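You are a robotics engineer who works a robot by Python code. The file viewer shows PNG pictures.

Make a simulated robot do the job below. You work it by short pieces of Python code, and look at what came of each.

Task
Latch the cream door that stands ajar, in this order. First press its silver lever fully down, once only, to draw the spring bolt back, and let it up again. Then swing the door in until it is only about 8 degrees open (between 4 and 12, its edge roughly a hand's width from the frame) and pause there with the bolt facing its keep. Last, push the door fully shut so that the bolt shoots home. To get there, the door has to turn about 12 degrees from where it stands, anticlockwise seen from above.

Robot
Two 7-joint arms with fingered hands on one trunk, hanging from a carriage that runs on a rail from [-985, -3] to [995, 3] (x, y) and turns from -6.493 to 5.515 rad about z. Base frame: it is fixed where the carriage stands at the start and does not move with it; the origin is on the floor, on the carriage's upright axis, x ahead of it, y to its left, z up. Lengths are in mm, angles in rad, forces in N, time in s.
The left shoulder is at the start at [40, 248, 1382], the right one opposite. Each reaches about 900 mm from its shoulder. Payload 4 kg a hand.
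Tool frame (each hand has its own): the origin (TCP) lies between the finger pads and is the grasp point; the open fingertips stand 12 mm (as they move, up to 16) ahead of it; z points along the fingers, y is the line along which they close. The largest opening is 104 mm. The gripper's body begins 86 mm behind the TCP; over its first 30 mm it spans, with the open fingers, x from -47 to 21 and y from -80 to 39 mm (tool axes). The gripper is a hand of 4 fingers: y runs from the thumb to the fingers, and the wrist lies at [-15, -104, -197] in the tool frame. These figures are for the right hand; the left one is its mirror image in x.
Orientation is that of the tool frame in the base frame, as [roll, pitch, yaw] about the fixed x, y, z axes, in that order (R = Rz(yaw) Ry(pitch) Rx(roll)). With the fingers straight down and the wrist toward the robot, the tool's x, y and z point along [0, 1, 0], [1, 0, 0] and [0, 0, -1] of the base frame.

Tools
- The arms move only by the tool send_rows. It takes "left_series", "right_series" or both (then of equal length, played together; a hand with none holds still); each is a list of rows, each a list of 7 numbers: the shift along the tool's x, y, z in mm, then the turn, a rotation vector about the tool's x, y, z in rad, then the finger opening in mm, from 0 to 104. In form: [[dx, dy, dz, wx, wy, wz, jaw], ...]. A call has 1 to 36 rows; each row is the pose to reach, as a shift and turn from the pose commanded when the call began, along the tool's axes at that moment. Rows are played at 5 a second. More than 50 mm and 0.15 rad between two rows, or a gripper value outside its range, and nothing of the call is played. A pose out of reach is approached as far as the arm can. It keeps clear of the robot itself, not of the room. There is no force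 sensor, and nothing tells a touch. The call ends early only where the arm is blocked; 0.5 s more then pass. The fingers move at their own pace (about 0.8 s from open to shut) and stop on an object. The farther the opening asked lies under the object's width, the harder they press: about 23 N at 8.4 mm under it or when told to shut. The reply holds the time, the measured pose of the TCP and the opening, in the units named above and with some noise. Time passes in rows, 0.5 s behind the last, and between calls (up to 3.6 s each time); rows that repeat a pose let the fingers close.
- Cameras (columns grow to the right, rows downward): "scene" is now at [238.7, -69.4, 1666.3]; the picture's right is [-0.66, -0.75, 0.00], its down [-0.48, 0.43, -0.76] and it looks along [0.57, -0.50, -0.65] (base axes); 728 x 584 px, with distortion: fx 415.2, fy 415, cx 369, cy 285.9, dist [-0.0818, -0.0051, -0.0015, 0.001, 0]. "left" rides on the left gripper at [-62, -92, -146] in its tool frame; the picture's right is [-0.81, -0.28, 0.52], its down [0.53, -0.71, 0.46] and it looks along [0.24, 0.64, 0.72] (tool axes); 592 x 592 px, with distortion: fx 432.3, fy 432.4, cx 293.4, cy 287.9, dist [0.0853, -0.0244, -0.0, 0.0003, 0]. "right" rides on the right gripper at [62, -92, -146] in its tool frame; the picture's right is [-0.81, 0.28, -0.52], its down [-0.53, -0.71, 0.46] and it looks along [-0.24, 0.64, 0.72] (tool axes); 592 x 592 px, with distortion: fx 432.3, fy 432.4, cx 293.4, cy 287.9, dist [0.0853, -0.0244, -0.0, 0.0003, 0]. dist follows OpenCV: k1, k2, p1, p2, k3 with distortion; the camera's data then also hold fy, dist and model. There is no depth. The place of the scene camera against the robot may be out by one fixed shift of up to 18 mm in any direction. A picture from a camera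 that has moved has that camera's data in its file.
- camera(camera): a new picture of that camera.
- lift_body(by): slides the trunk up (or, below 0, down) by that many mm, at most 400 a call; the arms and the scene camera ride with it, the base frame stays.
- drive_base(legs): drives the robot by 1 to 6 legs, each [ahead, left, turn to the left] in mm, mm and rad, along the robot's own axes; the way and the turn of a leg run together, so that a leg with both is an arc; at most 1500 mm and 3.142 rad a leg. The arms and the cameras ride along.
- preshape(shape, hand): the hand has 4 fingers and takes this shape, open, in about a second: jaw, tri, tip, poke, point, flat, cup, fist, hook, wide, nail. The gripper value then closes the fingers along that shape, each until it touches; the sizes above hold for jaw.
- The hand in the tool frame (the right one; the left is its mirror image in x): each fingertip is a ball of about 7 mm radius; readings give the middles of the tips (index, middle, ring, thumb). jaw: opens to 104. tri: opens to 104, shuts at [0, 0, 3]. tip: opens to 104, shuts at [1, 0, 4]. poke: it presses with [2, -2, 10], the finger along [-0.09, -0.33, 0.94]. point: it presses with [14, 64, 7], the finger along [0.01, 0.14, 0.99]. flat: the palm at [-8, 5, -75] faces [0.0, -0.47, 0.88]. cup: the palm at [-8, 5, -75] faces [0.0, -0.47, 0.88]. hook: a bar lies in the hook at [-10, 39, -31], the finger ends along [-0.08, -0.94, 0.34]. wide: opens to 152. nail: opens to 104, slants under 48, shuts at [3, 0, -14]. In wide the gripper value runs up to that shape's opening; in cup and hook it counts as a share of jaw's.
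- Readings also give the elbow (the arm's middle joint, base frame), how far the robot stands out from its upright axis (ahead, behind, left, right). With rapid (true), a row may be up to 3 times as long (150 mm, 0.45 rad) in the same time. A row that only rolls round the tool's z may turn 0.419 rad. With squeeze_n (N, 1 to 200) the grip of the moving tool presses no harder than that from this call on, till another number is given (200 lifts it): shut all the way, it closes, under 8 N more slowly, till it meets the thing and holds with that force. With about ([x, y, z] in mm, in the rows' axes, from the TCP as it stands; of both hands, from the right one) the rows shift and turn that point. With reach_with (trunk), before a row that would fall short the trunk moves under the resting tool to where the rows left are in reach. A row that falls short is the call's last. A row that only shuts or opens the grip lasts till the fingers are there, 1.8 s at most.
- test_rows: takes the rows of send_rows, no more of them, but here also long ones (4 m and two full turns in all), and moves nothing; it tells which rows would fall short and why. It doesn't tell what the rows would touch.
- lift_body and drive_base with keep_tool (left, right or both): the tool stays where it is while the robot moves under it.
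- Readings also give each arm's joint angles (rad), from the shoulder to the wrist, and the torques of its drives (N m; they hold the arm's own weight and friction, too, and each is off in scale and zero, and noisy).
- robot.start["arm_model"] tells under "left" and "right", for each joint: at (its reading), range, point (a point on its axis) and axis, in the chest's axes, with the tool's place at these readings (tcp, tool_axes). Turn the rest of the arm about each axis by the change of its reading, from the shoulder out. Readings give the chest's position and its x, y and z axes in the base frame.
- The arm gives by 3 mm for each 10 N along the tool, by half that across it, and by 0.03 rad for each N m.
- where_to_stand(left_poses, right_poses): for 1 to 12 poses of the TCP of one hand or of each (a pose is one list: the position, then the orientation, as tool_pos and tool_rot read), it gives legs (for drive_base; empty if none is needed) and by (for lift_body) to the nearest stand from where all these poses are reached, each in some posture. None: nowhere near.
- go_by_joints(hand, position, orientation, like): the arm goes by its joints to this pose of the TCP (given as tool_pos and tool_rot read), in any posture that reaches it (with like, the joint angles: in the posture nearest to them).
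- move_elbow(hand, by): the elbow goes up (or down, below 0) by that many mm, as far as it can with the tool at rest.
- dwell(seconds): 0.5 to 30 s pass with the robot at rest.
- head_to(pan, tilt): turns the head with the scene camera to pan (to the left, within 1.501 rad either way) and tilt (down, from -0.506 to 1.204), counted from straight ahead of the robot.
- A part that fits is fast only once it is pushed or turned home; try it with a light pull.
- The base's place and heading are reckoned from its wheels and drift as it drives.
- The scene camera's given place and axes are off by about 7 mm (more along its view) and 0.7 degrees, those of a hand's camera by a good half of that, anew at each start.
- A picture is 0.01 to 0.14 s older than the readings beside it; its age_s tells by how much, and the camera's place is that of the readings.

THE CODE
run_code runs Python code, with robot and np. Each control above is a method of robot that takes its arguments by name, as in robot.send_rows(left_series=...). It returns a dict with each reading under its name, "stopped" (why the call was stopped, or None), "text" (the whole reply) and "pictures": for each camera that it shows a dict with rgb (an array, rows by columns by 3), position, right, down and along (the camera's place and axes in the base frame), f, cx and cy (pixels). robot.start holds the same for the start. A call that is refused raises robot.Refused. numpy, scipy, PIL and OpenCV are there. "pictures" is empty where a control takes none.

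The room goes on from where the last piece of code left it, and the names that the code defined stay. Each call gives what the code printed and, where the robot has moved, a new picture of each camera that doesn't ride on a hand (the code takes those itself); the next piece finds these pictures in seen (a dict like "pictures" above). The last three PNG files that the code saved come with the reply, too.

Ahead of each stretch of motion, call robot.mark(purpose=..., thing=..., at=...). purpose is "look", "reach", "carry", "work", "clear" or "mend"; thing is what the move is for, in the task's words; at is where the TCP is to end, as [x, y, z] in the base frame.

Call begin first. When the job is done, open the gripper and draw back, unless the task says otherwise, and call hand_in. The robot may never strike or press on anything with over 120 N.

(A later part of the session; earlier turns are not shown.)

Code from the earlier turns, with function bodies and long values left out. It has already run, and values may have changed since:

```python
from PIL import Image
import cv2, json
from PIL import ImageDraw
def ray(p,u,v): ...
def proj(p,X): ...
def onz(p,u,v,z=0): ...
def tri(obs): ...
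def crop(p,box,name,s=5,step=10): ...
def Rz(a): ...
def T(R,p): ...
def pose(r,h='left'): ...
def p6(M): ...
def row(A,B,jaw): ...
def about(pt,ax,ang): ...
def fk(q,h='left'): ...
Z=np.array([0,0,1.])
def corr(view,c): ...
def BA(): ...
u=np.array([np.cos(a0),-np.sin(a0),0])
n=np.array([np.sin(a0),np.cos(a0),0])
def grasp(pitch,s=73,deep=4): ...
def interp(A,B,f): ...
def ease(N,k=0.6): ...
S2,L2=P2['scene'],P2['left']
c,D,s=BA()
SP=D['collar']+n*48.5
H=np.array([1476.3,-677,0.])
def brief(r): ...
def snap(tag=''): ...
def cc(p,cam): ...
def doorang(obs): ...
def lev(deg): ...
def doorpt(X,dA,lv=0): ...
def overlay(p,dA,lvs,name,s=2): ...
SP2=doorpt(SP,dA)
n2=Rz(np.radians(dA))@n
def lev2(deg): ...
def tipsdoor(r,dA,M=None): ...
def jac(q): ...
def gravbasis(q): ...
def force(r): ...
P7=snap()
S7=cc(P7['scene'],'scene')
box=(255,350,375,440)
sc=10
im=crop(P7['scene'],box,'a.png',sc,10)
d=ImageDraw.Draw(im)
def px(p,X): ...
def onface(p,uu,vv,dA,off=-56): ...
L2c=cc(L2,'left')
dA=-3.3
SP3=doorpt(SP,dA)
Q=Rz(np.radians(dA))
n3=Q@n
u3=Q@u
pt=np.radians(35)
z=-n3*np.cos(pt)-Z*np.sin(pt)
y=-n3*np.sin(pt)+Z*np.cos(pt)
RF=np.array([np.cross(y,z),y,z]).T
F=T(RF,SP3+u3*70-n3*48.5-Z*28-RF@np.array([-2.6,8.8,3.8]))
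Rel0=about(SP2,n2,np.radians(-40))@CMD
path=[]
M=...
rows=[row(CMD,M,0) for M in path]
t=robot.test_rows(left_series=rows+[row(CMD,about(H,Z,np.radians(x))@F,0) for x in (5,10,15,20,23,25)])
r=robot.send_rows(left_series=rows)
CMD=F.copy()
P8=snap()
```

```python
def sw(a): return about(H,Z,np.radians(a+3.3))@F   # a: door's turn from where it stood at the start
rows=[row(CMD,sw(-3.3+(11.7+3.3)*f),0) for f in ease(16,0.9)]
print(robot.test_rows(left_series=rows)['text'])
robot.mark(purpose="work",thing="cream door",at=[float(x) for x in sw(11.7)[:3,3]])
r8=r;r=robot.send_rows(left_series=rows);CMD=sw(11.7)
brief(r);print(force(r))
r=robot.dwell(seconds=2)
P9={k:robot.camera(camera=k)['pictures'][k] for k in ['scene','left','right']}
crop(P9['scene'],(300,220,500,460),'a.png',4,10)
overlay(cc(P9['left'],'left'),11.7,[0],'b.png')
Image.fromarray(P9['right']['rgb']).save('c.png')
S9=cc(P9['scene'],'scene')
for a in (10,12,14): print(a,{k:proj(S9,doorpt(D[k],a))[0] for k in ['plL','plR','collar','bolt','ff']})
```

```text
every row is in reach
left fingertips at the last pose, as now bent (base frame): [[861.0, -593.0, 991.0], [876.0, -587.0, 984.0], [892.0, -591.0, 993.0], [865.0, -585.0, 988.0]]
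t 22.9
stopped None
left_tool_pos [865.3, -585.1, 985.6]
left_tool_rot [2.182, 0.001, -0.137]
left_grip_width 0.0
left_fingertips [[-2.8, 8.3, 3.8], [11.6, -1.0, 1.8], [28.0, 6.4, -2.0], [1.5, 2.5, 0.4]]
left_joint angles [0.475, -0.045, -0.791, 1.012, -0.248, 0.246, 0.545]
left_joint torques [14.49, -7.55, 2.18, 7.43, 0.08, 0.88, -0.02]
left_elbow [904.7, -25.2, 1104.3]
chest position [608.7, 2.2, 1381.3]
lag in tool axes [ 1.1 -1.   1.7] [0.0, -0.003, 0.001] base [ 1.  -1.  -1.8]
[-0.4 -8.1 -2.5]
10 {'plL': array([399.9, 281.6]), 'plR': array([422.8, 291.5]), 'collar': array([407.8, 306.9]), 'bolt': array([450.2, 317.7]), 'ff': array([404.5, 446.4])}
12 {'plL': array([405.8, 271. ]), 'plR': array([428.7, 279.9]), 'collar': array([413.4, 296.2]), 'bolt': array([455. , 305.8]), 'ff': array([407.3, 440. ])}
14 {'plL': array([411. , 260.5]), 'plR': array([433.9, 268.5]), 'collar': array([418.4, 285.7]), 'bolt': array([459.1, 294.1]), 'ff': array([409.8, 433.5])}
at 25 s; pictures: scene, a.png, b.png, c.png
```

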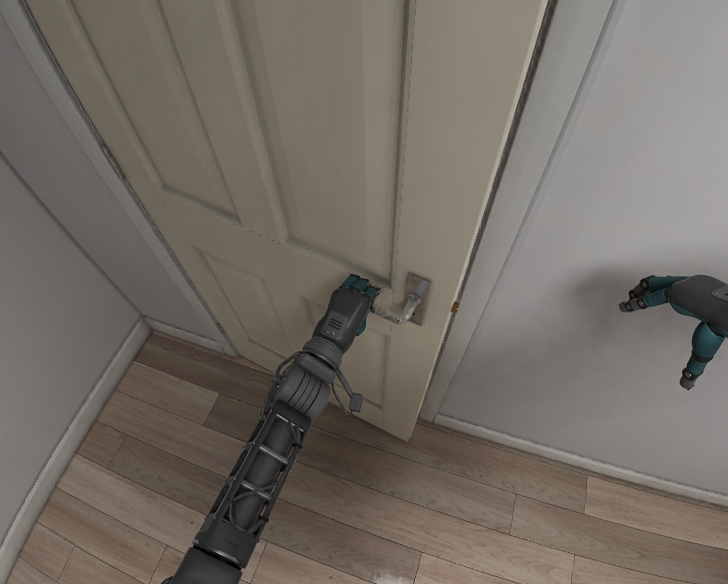

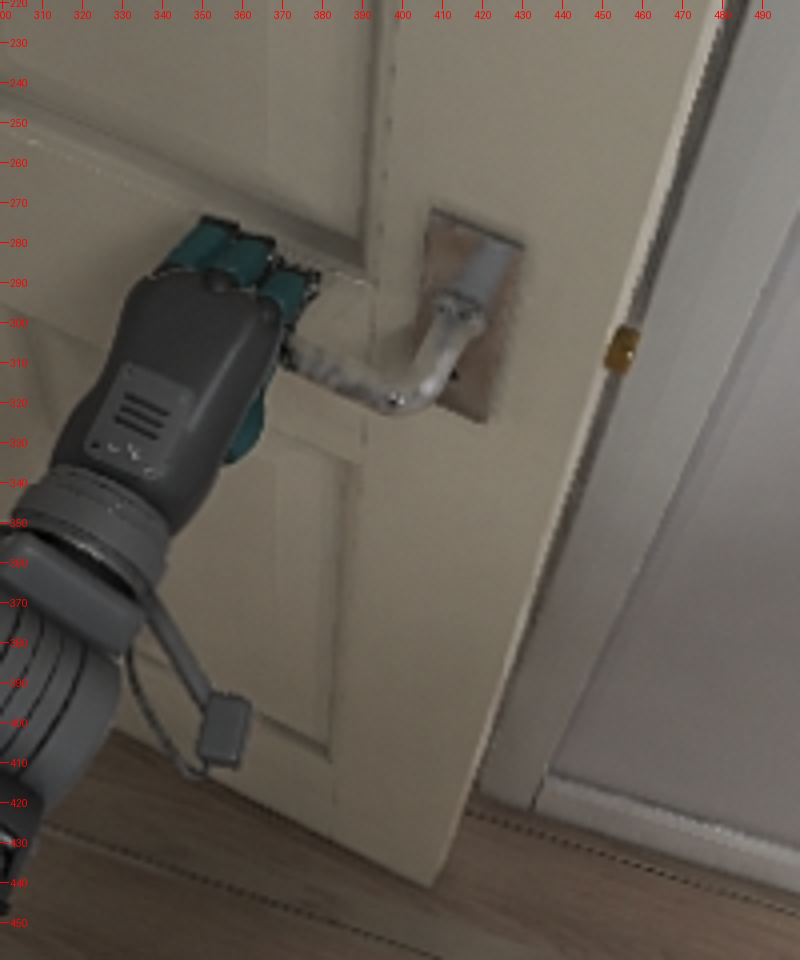

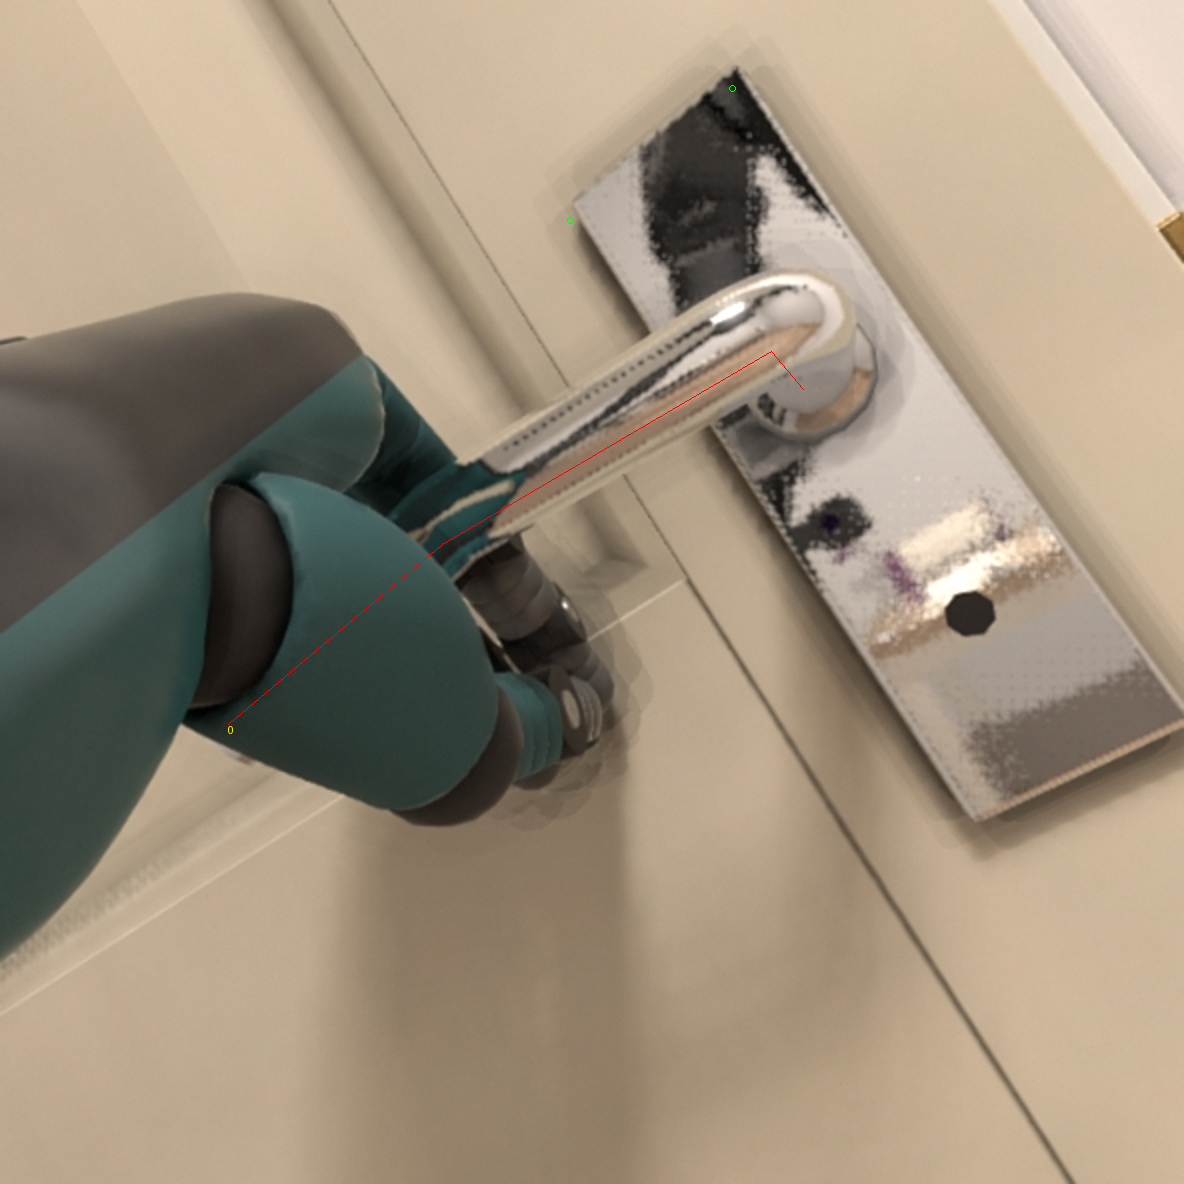

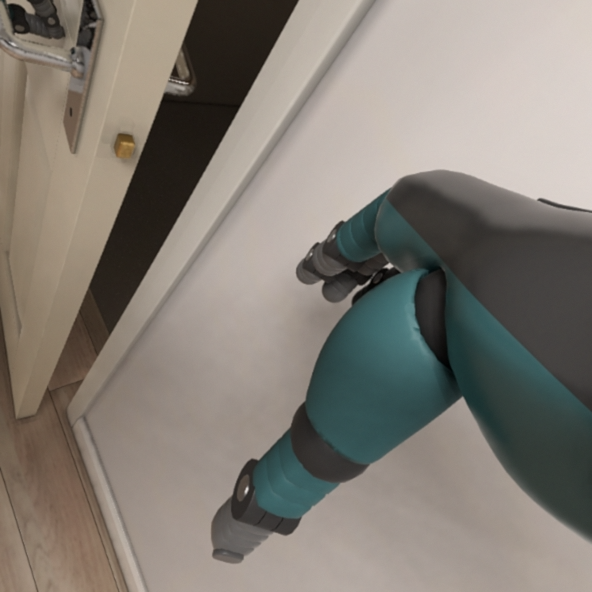

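```python
a,e=doorang([(S9,'plL',406.5,272),(S9,'plR',430,281),(S9,'bolt',455.5,307),(S9,'ff',407.3,440.8)]);print(np.degrees(a),e)
robot.mark(purpose="work",thing="cream door",at=[float(x) for x in CMD[:3,3]])
r9=r;r=robot.lift_body(by=-110,keep_tool='left')
brief(r);print(force(r));print(r['text'][-300:])
rows=[row(CMD,sw(11.7+(22-11.7)*f),0) for f in ease(12,0.9)]
print(robot.test_rows(left_series=rows)['text'])
P10={k:robot.camera(camera=k)['pictures'][k] for k in ['scene','left','right']}
Image.fromarray(P10['right']['rgb']).save('c.png')
```

```text
11.886657652509856 [-1.1 -0.4 -1.6 -0.4 -0.8 -0.5 -0.1 -0.5]
t 27.3
stopped None
left_tool_pos [864.7, -584.6, 987.3]
left_tool_rot [2.182, -0.001, -0.138]
left_grip_width 0.0
left_fingertips [[-2.8, 8.3, 3.8], [11.6, -1.0, 1.8], [28.0, 6.4, -2.0], [1.5, 2.5, 0.4]]
left_joint angles [0.571, 0.099, -0.909, 1.361, -0.026, -0.061, 0.524]
left_joint torques [14.14, -6.18, 4.33, 7.47, -0.12, 1.1, 0.13]
left_elbow [953.3, -16.6, 1011.3]
chest position [608.6, 2.8, 1273.1]
lag in tool axes [0.5 0.2 0.4] [0.0, -0.002, 0.003] base [ 0.4 -0.5 -0.1]
[-0.8 -4.2 -0.7]
: [249.8, -280.3, 1519.5]
trunk travel left (down, up): [-474.0, 289.0]
robot x, y, heading: [610.1, -1.3, -0.891]
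stands out: [653.0, 94.0, 334.0, 541.0]
chest position: [608.6, 2.8, 1273.1]
chest axes: [[0.6285, -0.7778, 0.0], [0.7778, 0.6285, 0.0], [0.0, 0.0, 1.0]]
head pan, tilt: [-0.351, 1.002]
every row is in reach
left fingertips at the last pose, as now bent (base frame): [[854.0, -704.0, 991.0], [869.0, -696.0, 984.0], [885.0, -697.0, 993.0], [858.0, -697.0, 988.0]]
at 27 s; pictures: scene, c.png
```

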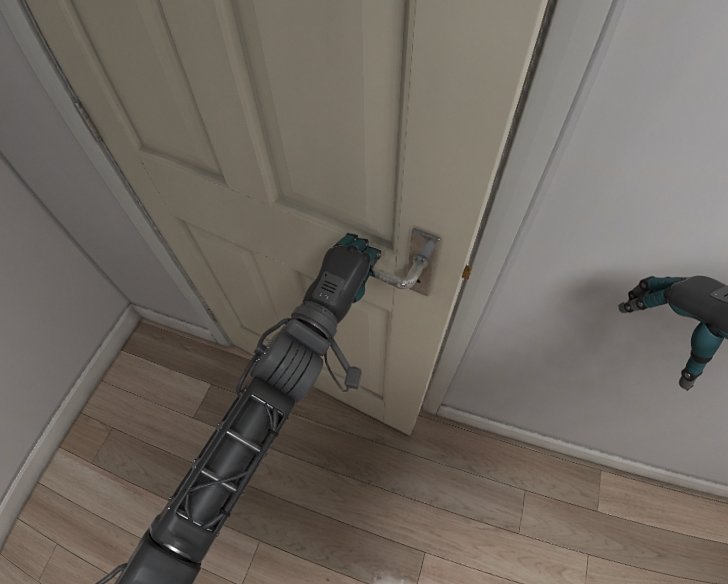

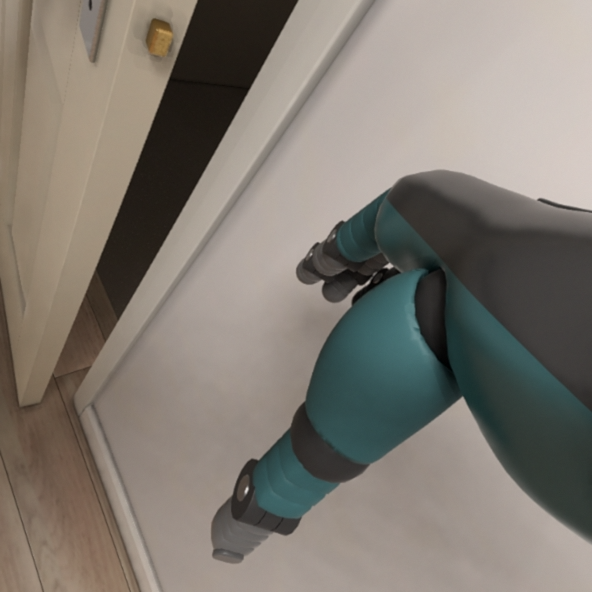

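```python
aT=20.4
rows=[row(CMD,sw(11.7+(aT-11.7)*f),0) for f in ease(12,0.9)]
robot.mark(purpose="work",thing="cream door",at=[float(x) for x in sw(aT)[:3,3]])
r10=r;r=robot.send_rows(left_series=rows);CMD=sw(aT)
brief(r);print(force(r))
def snap2():
    p={k:robot.camera(camera=k)['pictures'][k] for k in ['scene','left','right']}
    crop(p['scene'],(340,150,540,450),'a.png',4,10)
    Image.fromarray(p['left']['rgb']).resize((888,888),Image.BICUBIC).save('b.png')
    crop(p['right'],(0,0,330,460),'c.png',2,20)
    return p
P11=snap2();S11=cc(P11['scene'],'scene')
for a in (18,19,20,21): print(a,{k:proj(S11,doorpt(D[k],a))[0] for k in ['plL','plR','collar','bolt','ff']})
```

```text
t 32.0
stopped None
left_tool_pos [857.9, -671.2, 987.3]
left_tool_rot [2.178, -0.001, 0.013]
left_grip_width 0.0
left_fingertips [[-4.1, 6.5, 3.1], [11.6, -1.0, 1.8], [28.0, 6.4, -2.0], [0.9, 0.7, 0.0]]
left_joint angles [1.061, -0.075, -1.545, 0.909, -1.096, -0.473, 2.257]
left_joint torques [18.11, -7.36, 5.73, 0.4, -0.16, 0.27, -0.07]
left_elbow [960.9, -125.3, 1115.3]
chest position [609.5, 4.4, 1272.5]
lag in tool axes [ 0.7 -3.8 -5.3] [-0.004, -0.003, 0.003] base [ 0.6  6.6 -0.1]
[ -1.8 -36.7 -11.4]
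18 {'plL': array([427.6, 192.2]), 'plR': array([453.6, 198.9]), 'collar': array([435.2, 223.5]), 'bolt': array([478.9, 232. ]), 'ff': array([417.5, 411.3])}
19 {'plL': array([429.5, 187. ]), 'plR': array([455.4, 193.3]), 'collar': array([437. , 218.2]), 'bolt': array([480.1, 226.2]), 'ff': array([418.4, 407.9])}
20 {'plL': array([431.2, 182. ]), 'plR': array([457. , 187.8]), 'collar': array([438.7, 213. ]), 'bolt': array([481.2, 220.5]), 'ff': array([419.3, 404.6])}
21 {'plL': array([432.8, 177. ]), 'plR': array([458.4, 182.3]), 'collar': array([440.2, 207.9]), 'bolt': array([482. , 214.9]), 'ff': array([420.1, 401.2])}
at 32 s; pictures: scene, a.png, b.png, c.png
```

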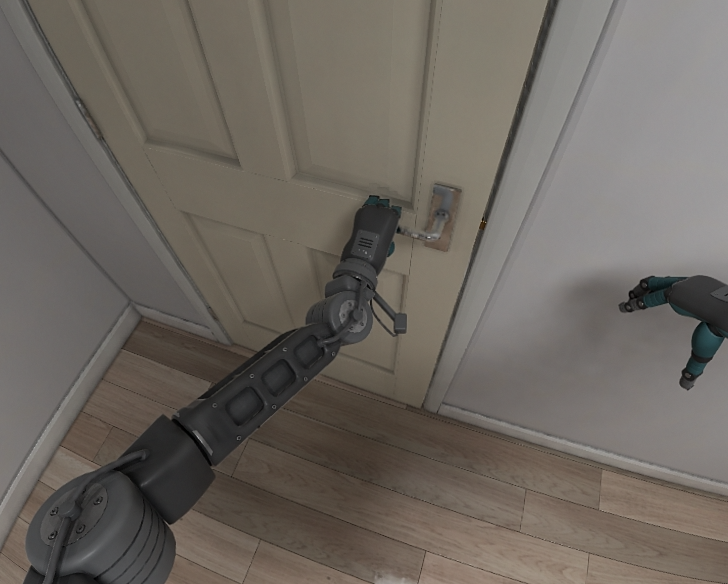

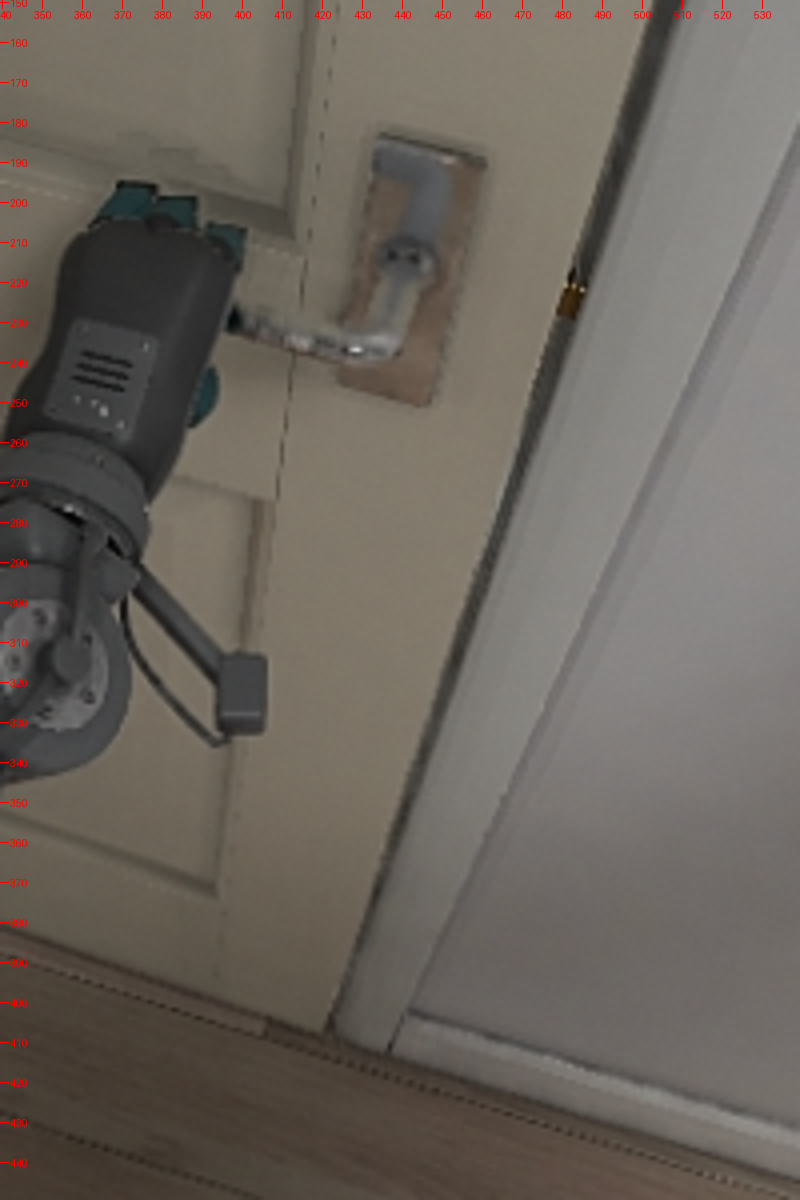

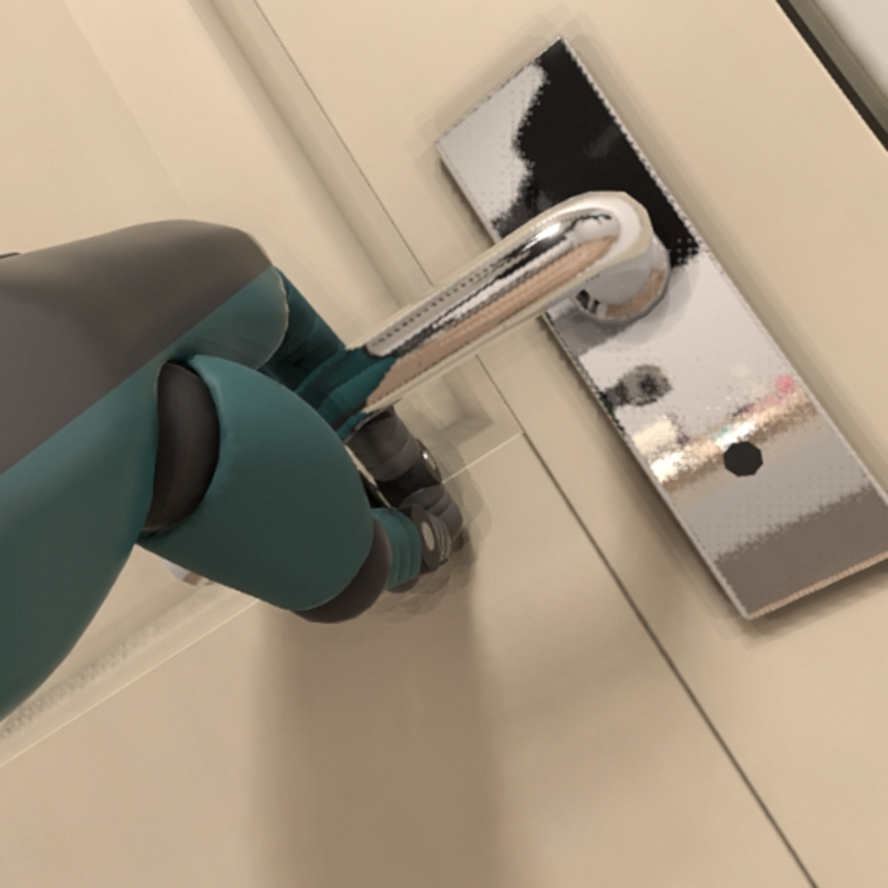

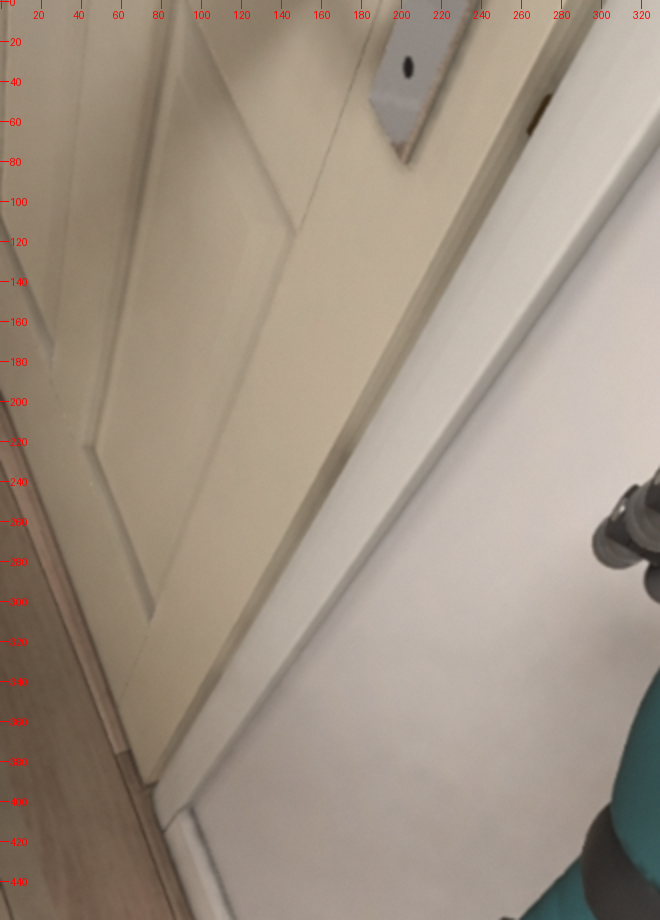

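```python
imgs=[robot.camera(camera='scene')['pictures']['scene']['rgb'].astype(float) for _ in range(8)]
Sa=dict(P11['scene']);Sa['rgb']=np.clip((np.mean(imgs,0)/255)**0.7*270,0,255).astype(np.uint8)
crop(Sa,(455,190,515,260),'a.png',14,10)
crop(Sa,(190,310,470,440),'b.png',5,20)
imgs=[robot.camera(camera='right')['pictures']['right']['rgb'].astype(float) for _ in range(6)]
Ra=dict(P11['right']);Ra['rgb']=np.mean(imgs,0).astype(np.uint8)
crop(Ra,(220,0,330,110),'c.png',9,10)
```

```text
at 32 s; pictures: a.png, b.png, c.png
```

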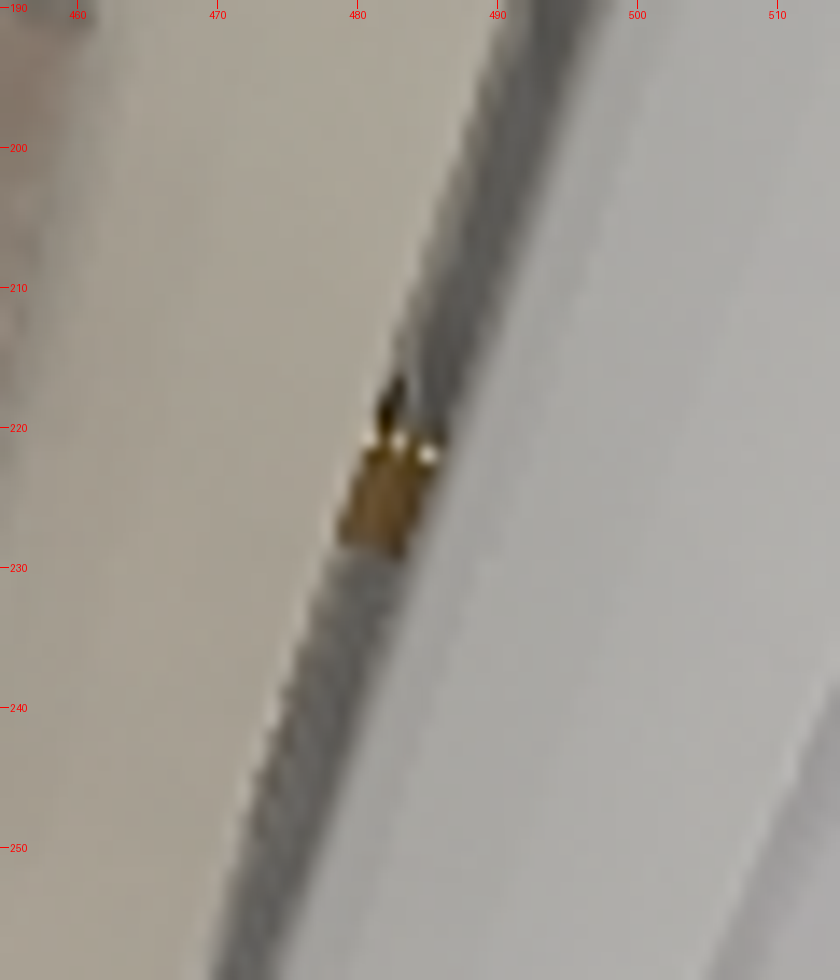

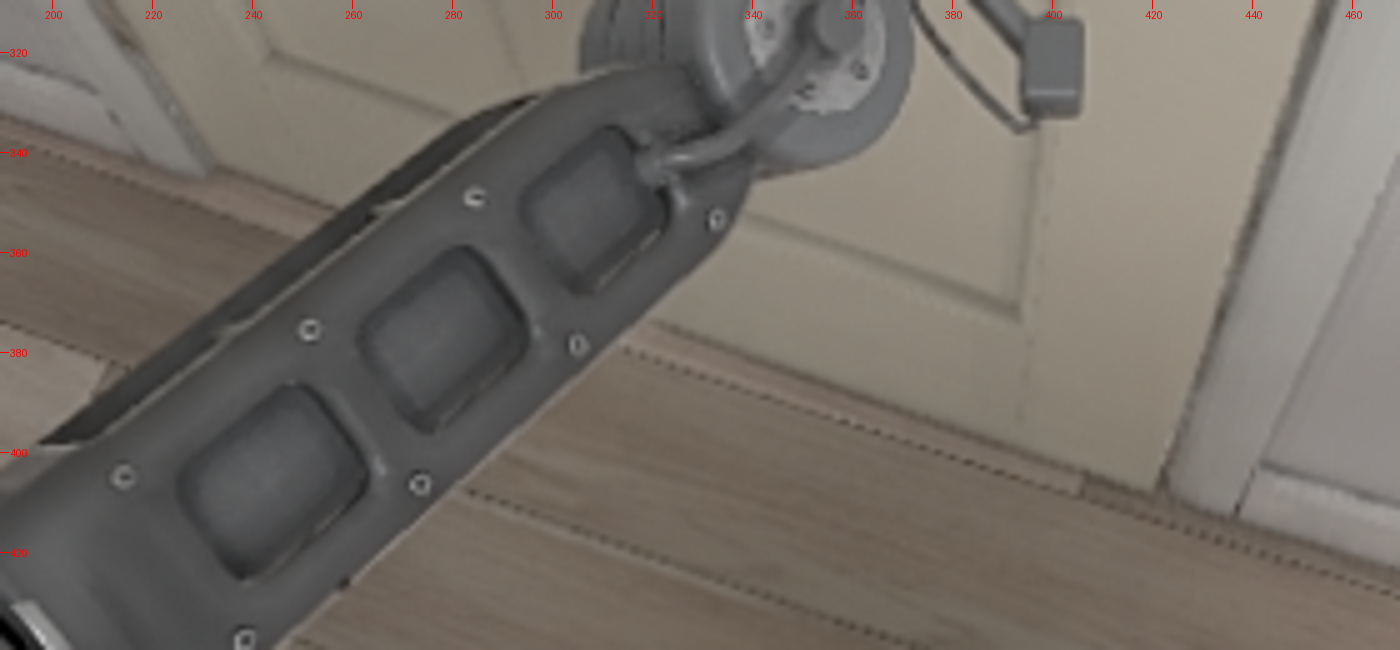

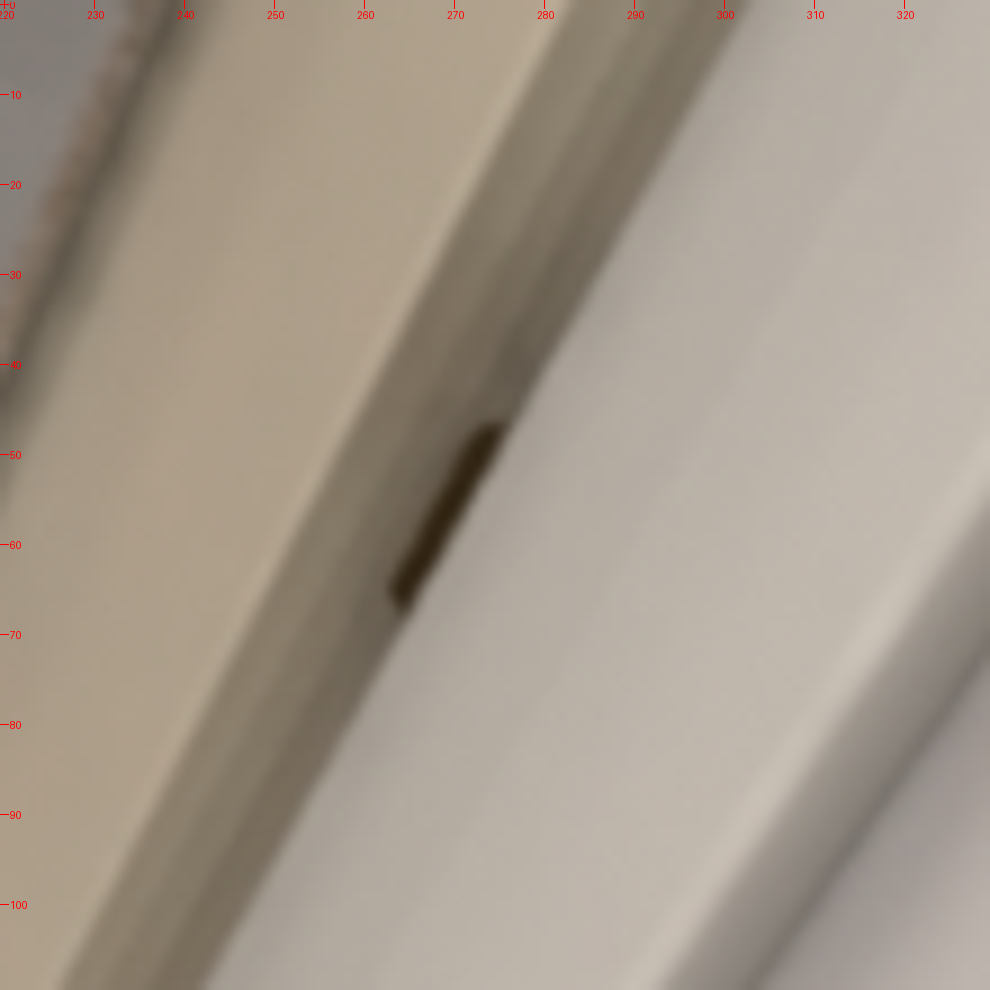

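```python
def rect(p,img,xs,ys,z=0):
    X,Y=np.meshgrid(xs,ys);uv=proj(p,np.c_[X.ravel(),Y.ravel(),np.full(X.size,z)]).reshape(X.shape+(2,)).astype(np.float32)
    return cv2.remap(img,uv[...,0],uv[...,1],cv2.INTER_CUBIC)
xs=np.arange(1950,350,-1.25);ys=np.arange(-760,-620,0.4)
a=rect(S11,Sa['rgb'],xs,ys);S10=cc(P10['scene'],'scene')
b=rect(S10,np.clip((P10['scene']['rgb']/255)**0.7*270,0,255).astype(np.uint8),xs,ys)
im=Image.fromarray(np.vstack([a,b]));d=ImageDraw.Draw(im)
for k in (0,1):
    for y in range(-740,-620,20): yy=(y+760)/0.4+k*len(ys);d.line([(0,yy),(15,yy)],fill=(255,0,0));d.line([(1265,yy),(1280,yy)],fill=(255,0,0));d.text((18,yy-5),str(y),fill=(255,0,0))
for x in range(400,1950,100): d.text(((1950-x)/1.25,2),str(x),fill=(255,0,0))
im.save('a.png')
R11=cc(P11['right'],'right')
xs2=np.arange(1150,350,-0.8)
Image.fromarray(rect(R11,Ra['rgb'],xs2,ys)).save('b.png')
a,e=doorang([(S11,'plL',432.5,183.5),(S11,'plR',460.5,189.5),(S11,'ff',421,407)]);print(np.degrees(a),e)
```

```text
19.773579348157917 [-1.7 -0.4 -3.9 -0.5 -1.9 -1.7]
at 32 s; pictures: a.png, b.png
```

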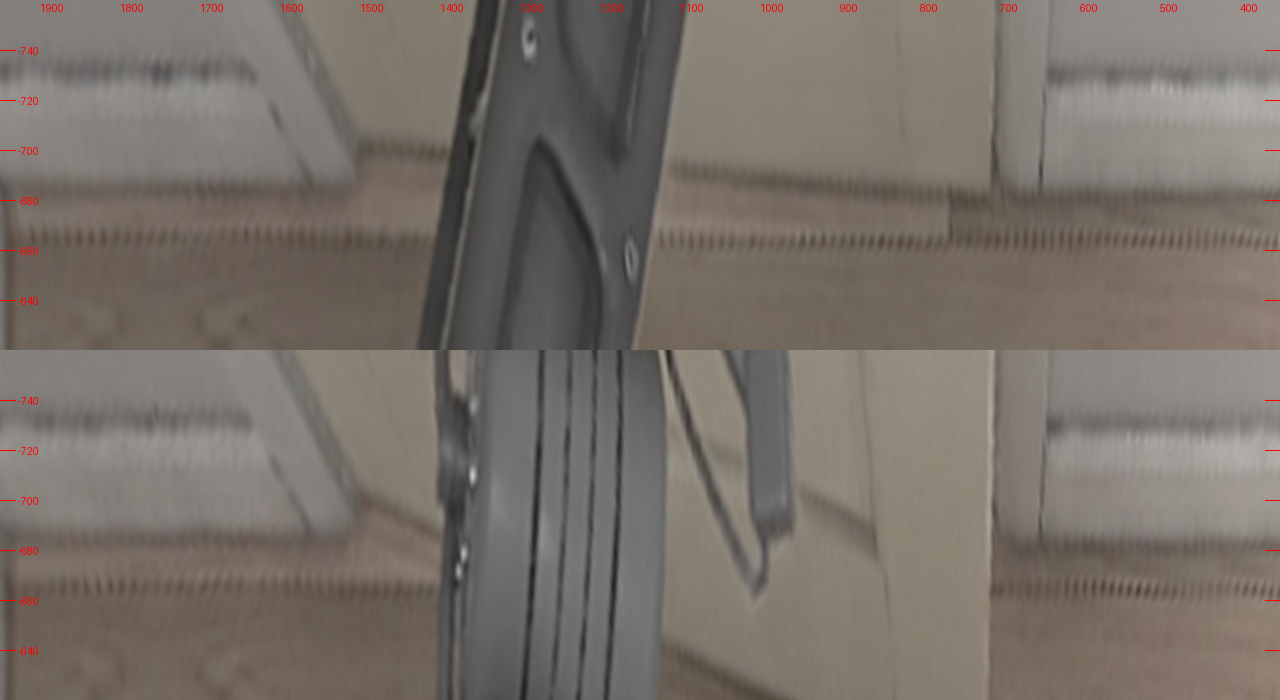

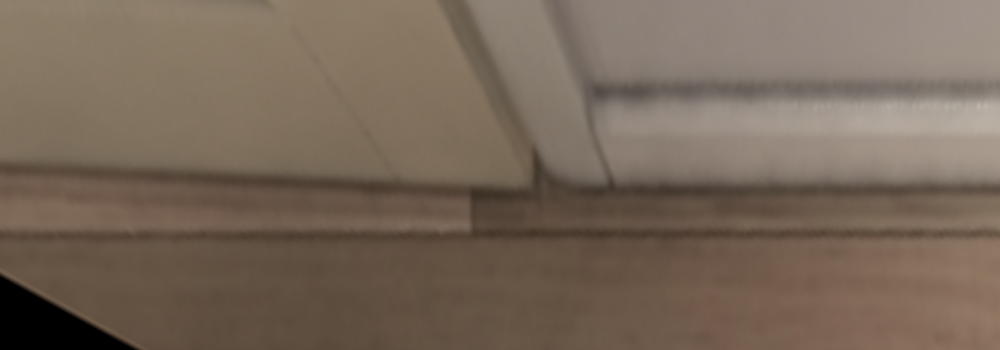

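```python
a1=21.6
rows=[row(CMD,sw(aT+(a1-aT)*f),0) for f in ease(5,0.4)]
t=robot.test_rows(left_series=rows);print(t['text'])
if 'every row' in t['text']:
    robot.mark(purpose="work",thing="cream door",at=[float(x) for x in sw(a1)[:3,3]])
    r11=r;r=robot.send_rows(left_series=rows);CMD=sw(a1);aT=a1
    brief(r);print(force(r))
    P12=snap2()
    def floorview(p,name):
        q=cc(p,'scene');a=rect(q,np.clip((p['rgb']/255)**0.7*270,0,255).astype(np.uint8),xs,ys)
        im=Image.fromarray(a);d=ImageDraw.Draw(im)
        for y in range(-740,-620,20): yy=(y+760)/0.4;d.line([(0,yy),(15,yy)],fill=(255,0,0));d.line([(1265,yy),(1280,yy)],fill=(255,0,0));d.text((18,yy-5),str(y),fill=(255,0,0))
        im.save(name)
    floorview(P12['scene'],'b.png')
```

```text
every row is in reach
left fingertips at the last pose, as now bent (base frame): [[853.0, -697.0, 990.0], [869.0, -692.0, 984.0], [885.0, -693.0, 993.0], [858.0, -692.0, 987.0]]
t 33.5
stopped None
left_tool_pos [860.6, -678.2, 985.2]
left_tool_rot [2.178, -0.004, 0.041]
left_grip_width 0.0
left_fingertips [[-10.7, -2.7, -0.1], [11.3, -3.0, 0.0], [26.8, 4.9, -2.2], [0.1, 1.7, -0.7]]
left_joint angles [1.061, -0.127, -1.536, 0.826, -1.119, -0.475, 2.278]
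left_joint torques [19.52, -11.25, 6.2, 2.07, 0.0, 0.8, 0.1]
left_elbow [944.2, -130.9, 1116.3]
chest position [609.7, 4.8, 1270.3]
lag in tool axes [ 3.6 -8.9 -8.9] [-0.004, 0.004, 0.002] base [ 3.2 12.5 -2.2]
[ -4.6 -48.  -12. ]
at 33 s; pictures: scene, a.png, c.png, b.png
```

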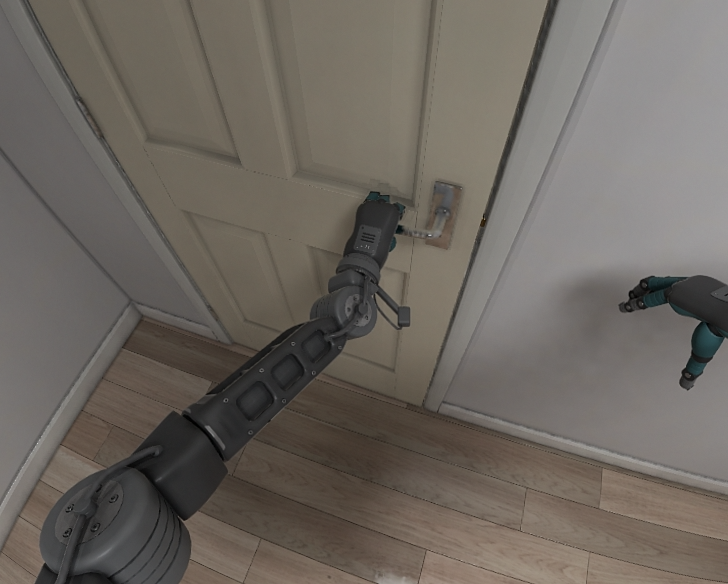

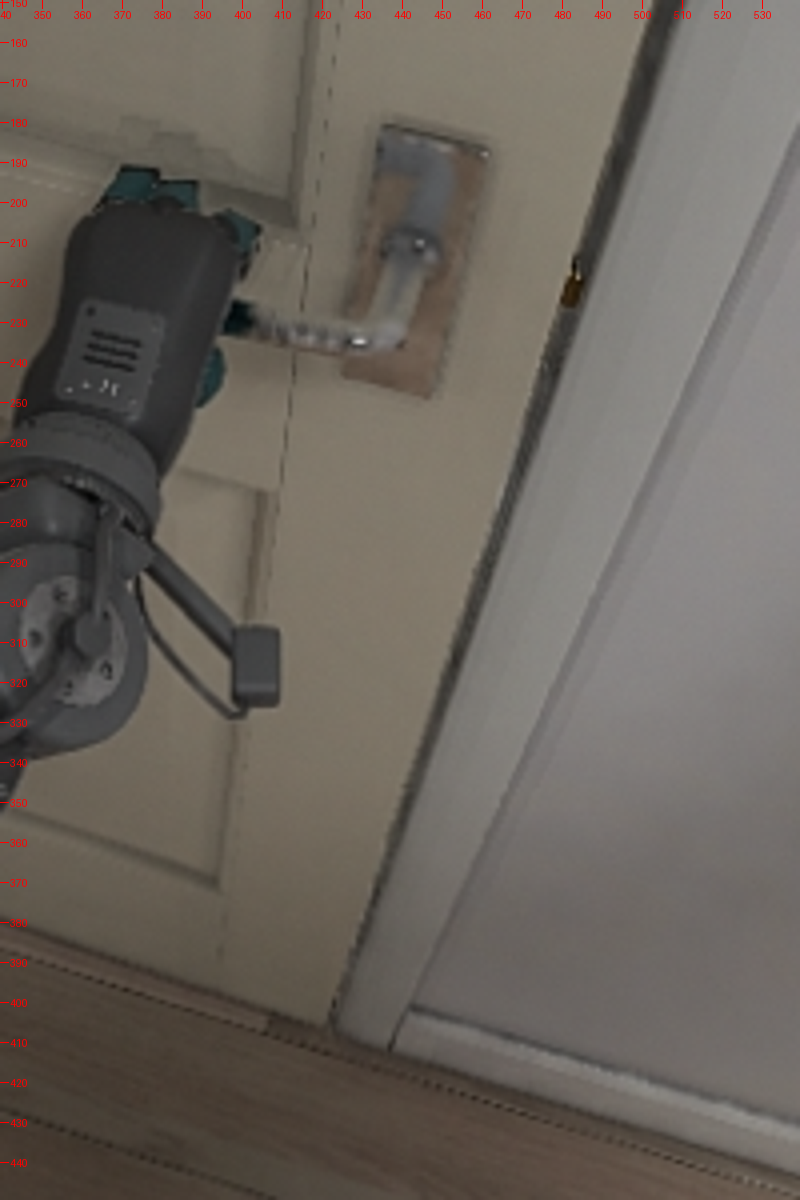

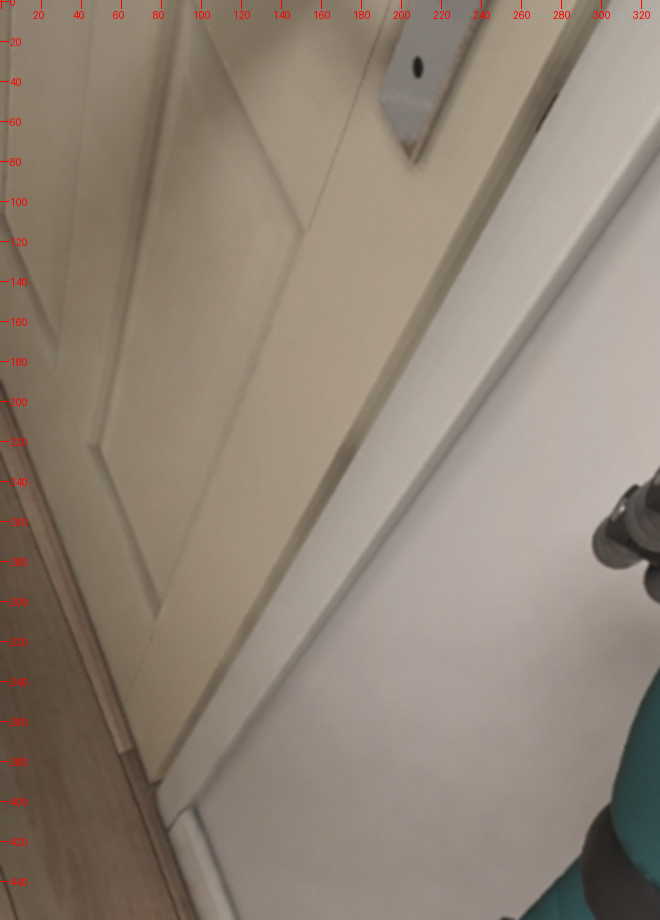

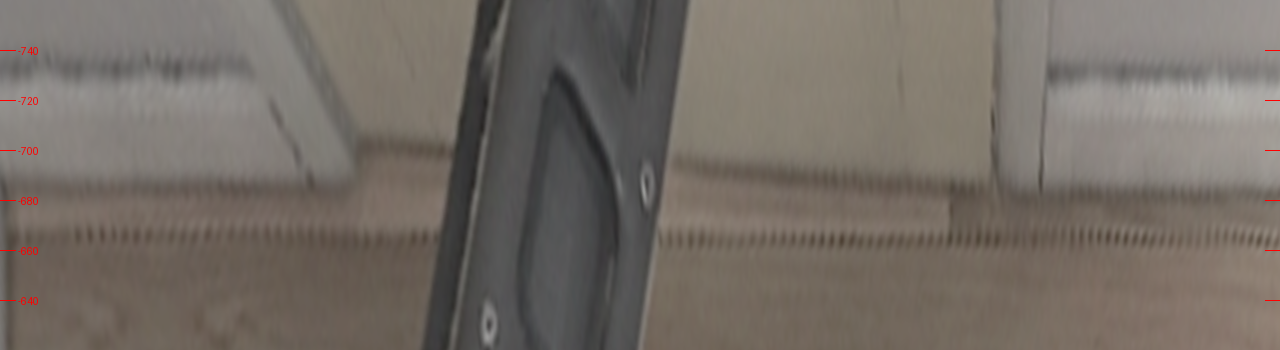

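```python
def overlay2(p,dA,name):
    overlay(cc(p,'left'),dA,[0,5,10],name,2)
overlay2(P11['left'],19.7,'a.png');overlay2(P12['left'],19.95,'b.png')
imgs=[robot.camera(camera='scene')['pictures']['scene']['rgb'].astype(float) for _ in range(8)]
Sb=dict(P12['scene']);Sb['rgb']=np.clip((np.mean(imgs,0)/255)**0.7*270,0,255).astype(np.uint8)
i1=crop(Sa,(465,200,505,245),'c.png',14,10);i2=crop(Sb,(465,200,505,245),'c.png',14,10)
Image.fromarray(np.hstack([np.array(i1),np.array(i2)])).save('c.png')
print(tipsdoor(r11,19.7));print(tipsdoor(r,19.95))
for rr,a in ((r11,19.7),(r,19.95)):
    Mi=np.linalg.inv(pose(rr));print([(Mi@np.r_[doorpt(D[k],a,0),1])[:3] for k in ['bend','tip']])
```

```text
[[ 69.1 -47.6 -29.5]
 [ 84.8 -42.1 -35. ]
 [101.2 -43.1 -26.7]
 [ 74.1 -41.7 -32.5]]
[[ 65.1 -44.4 -37.4]
 [ 87.1 -43.6 -37.6]
 [102.7 -45.8 -29.8]
 [ 76.  -46.  -33.4]]
[array([-10.6,   5. , -56.9]), array([ 43.3,   5.4, -50.2])]
[array([-12. ,   4.1, -62. ]), array([ 41.7,   5.1, -54.1])]
at 33 s; pictures: a.png, b.png, c.png
```

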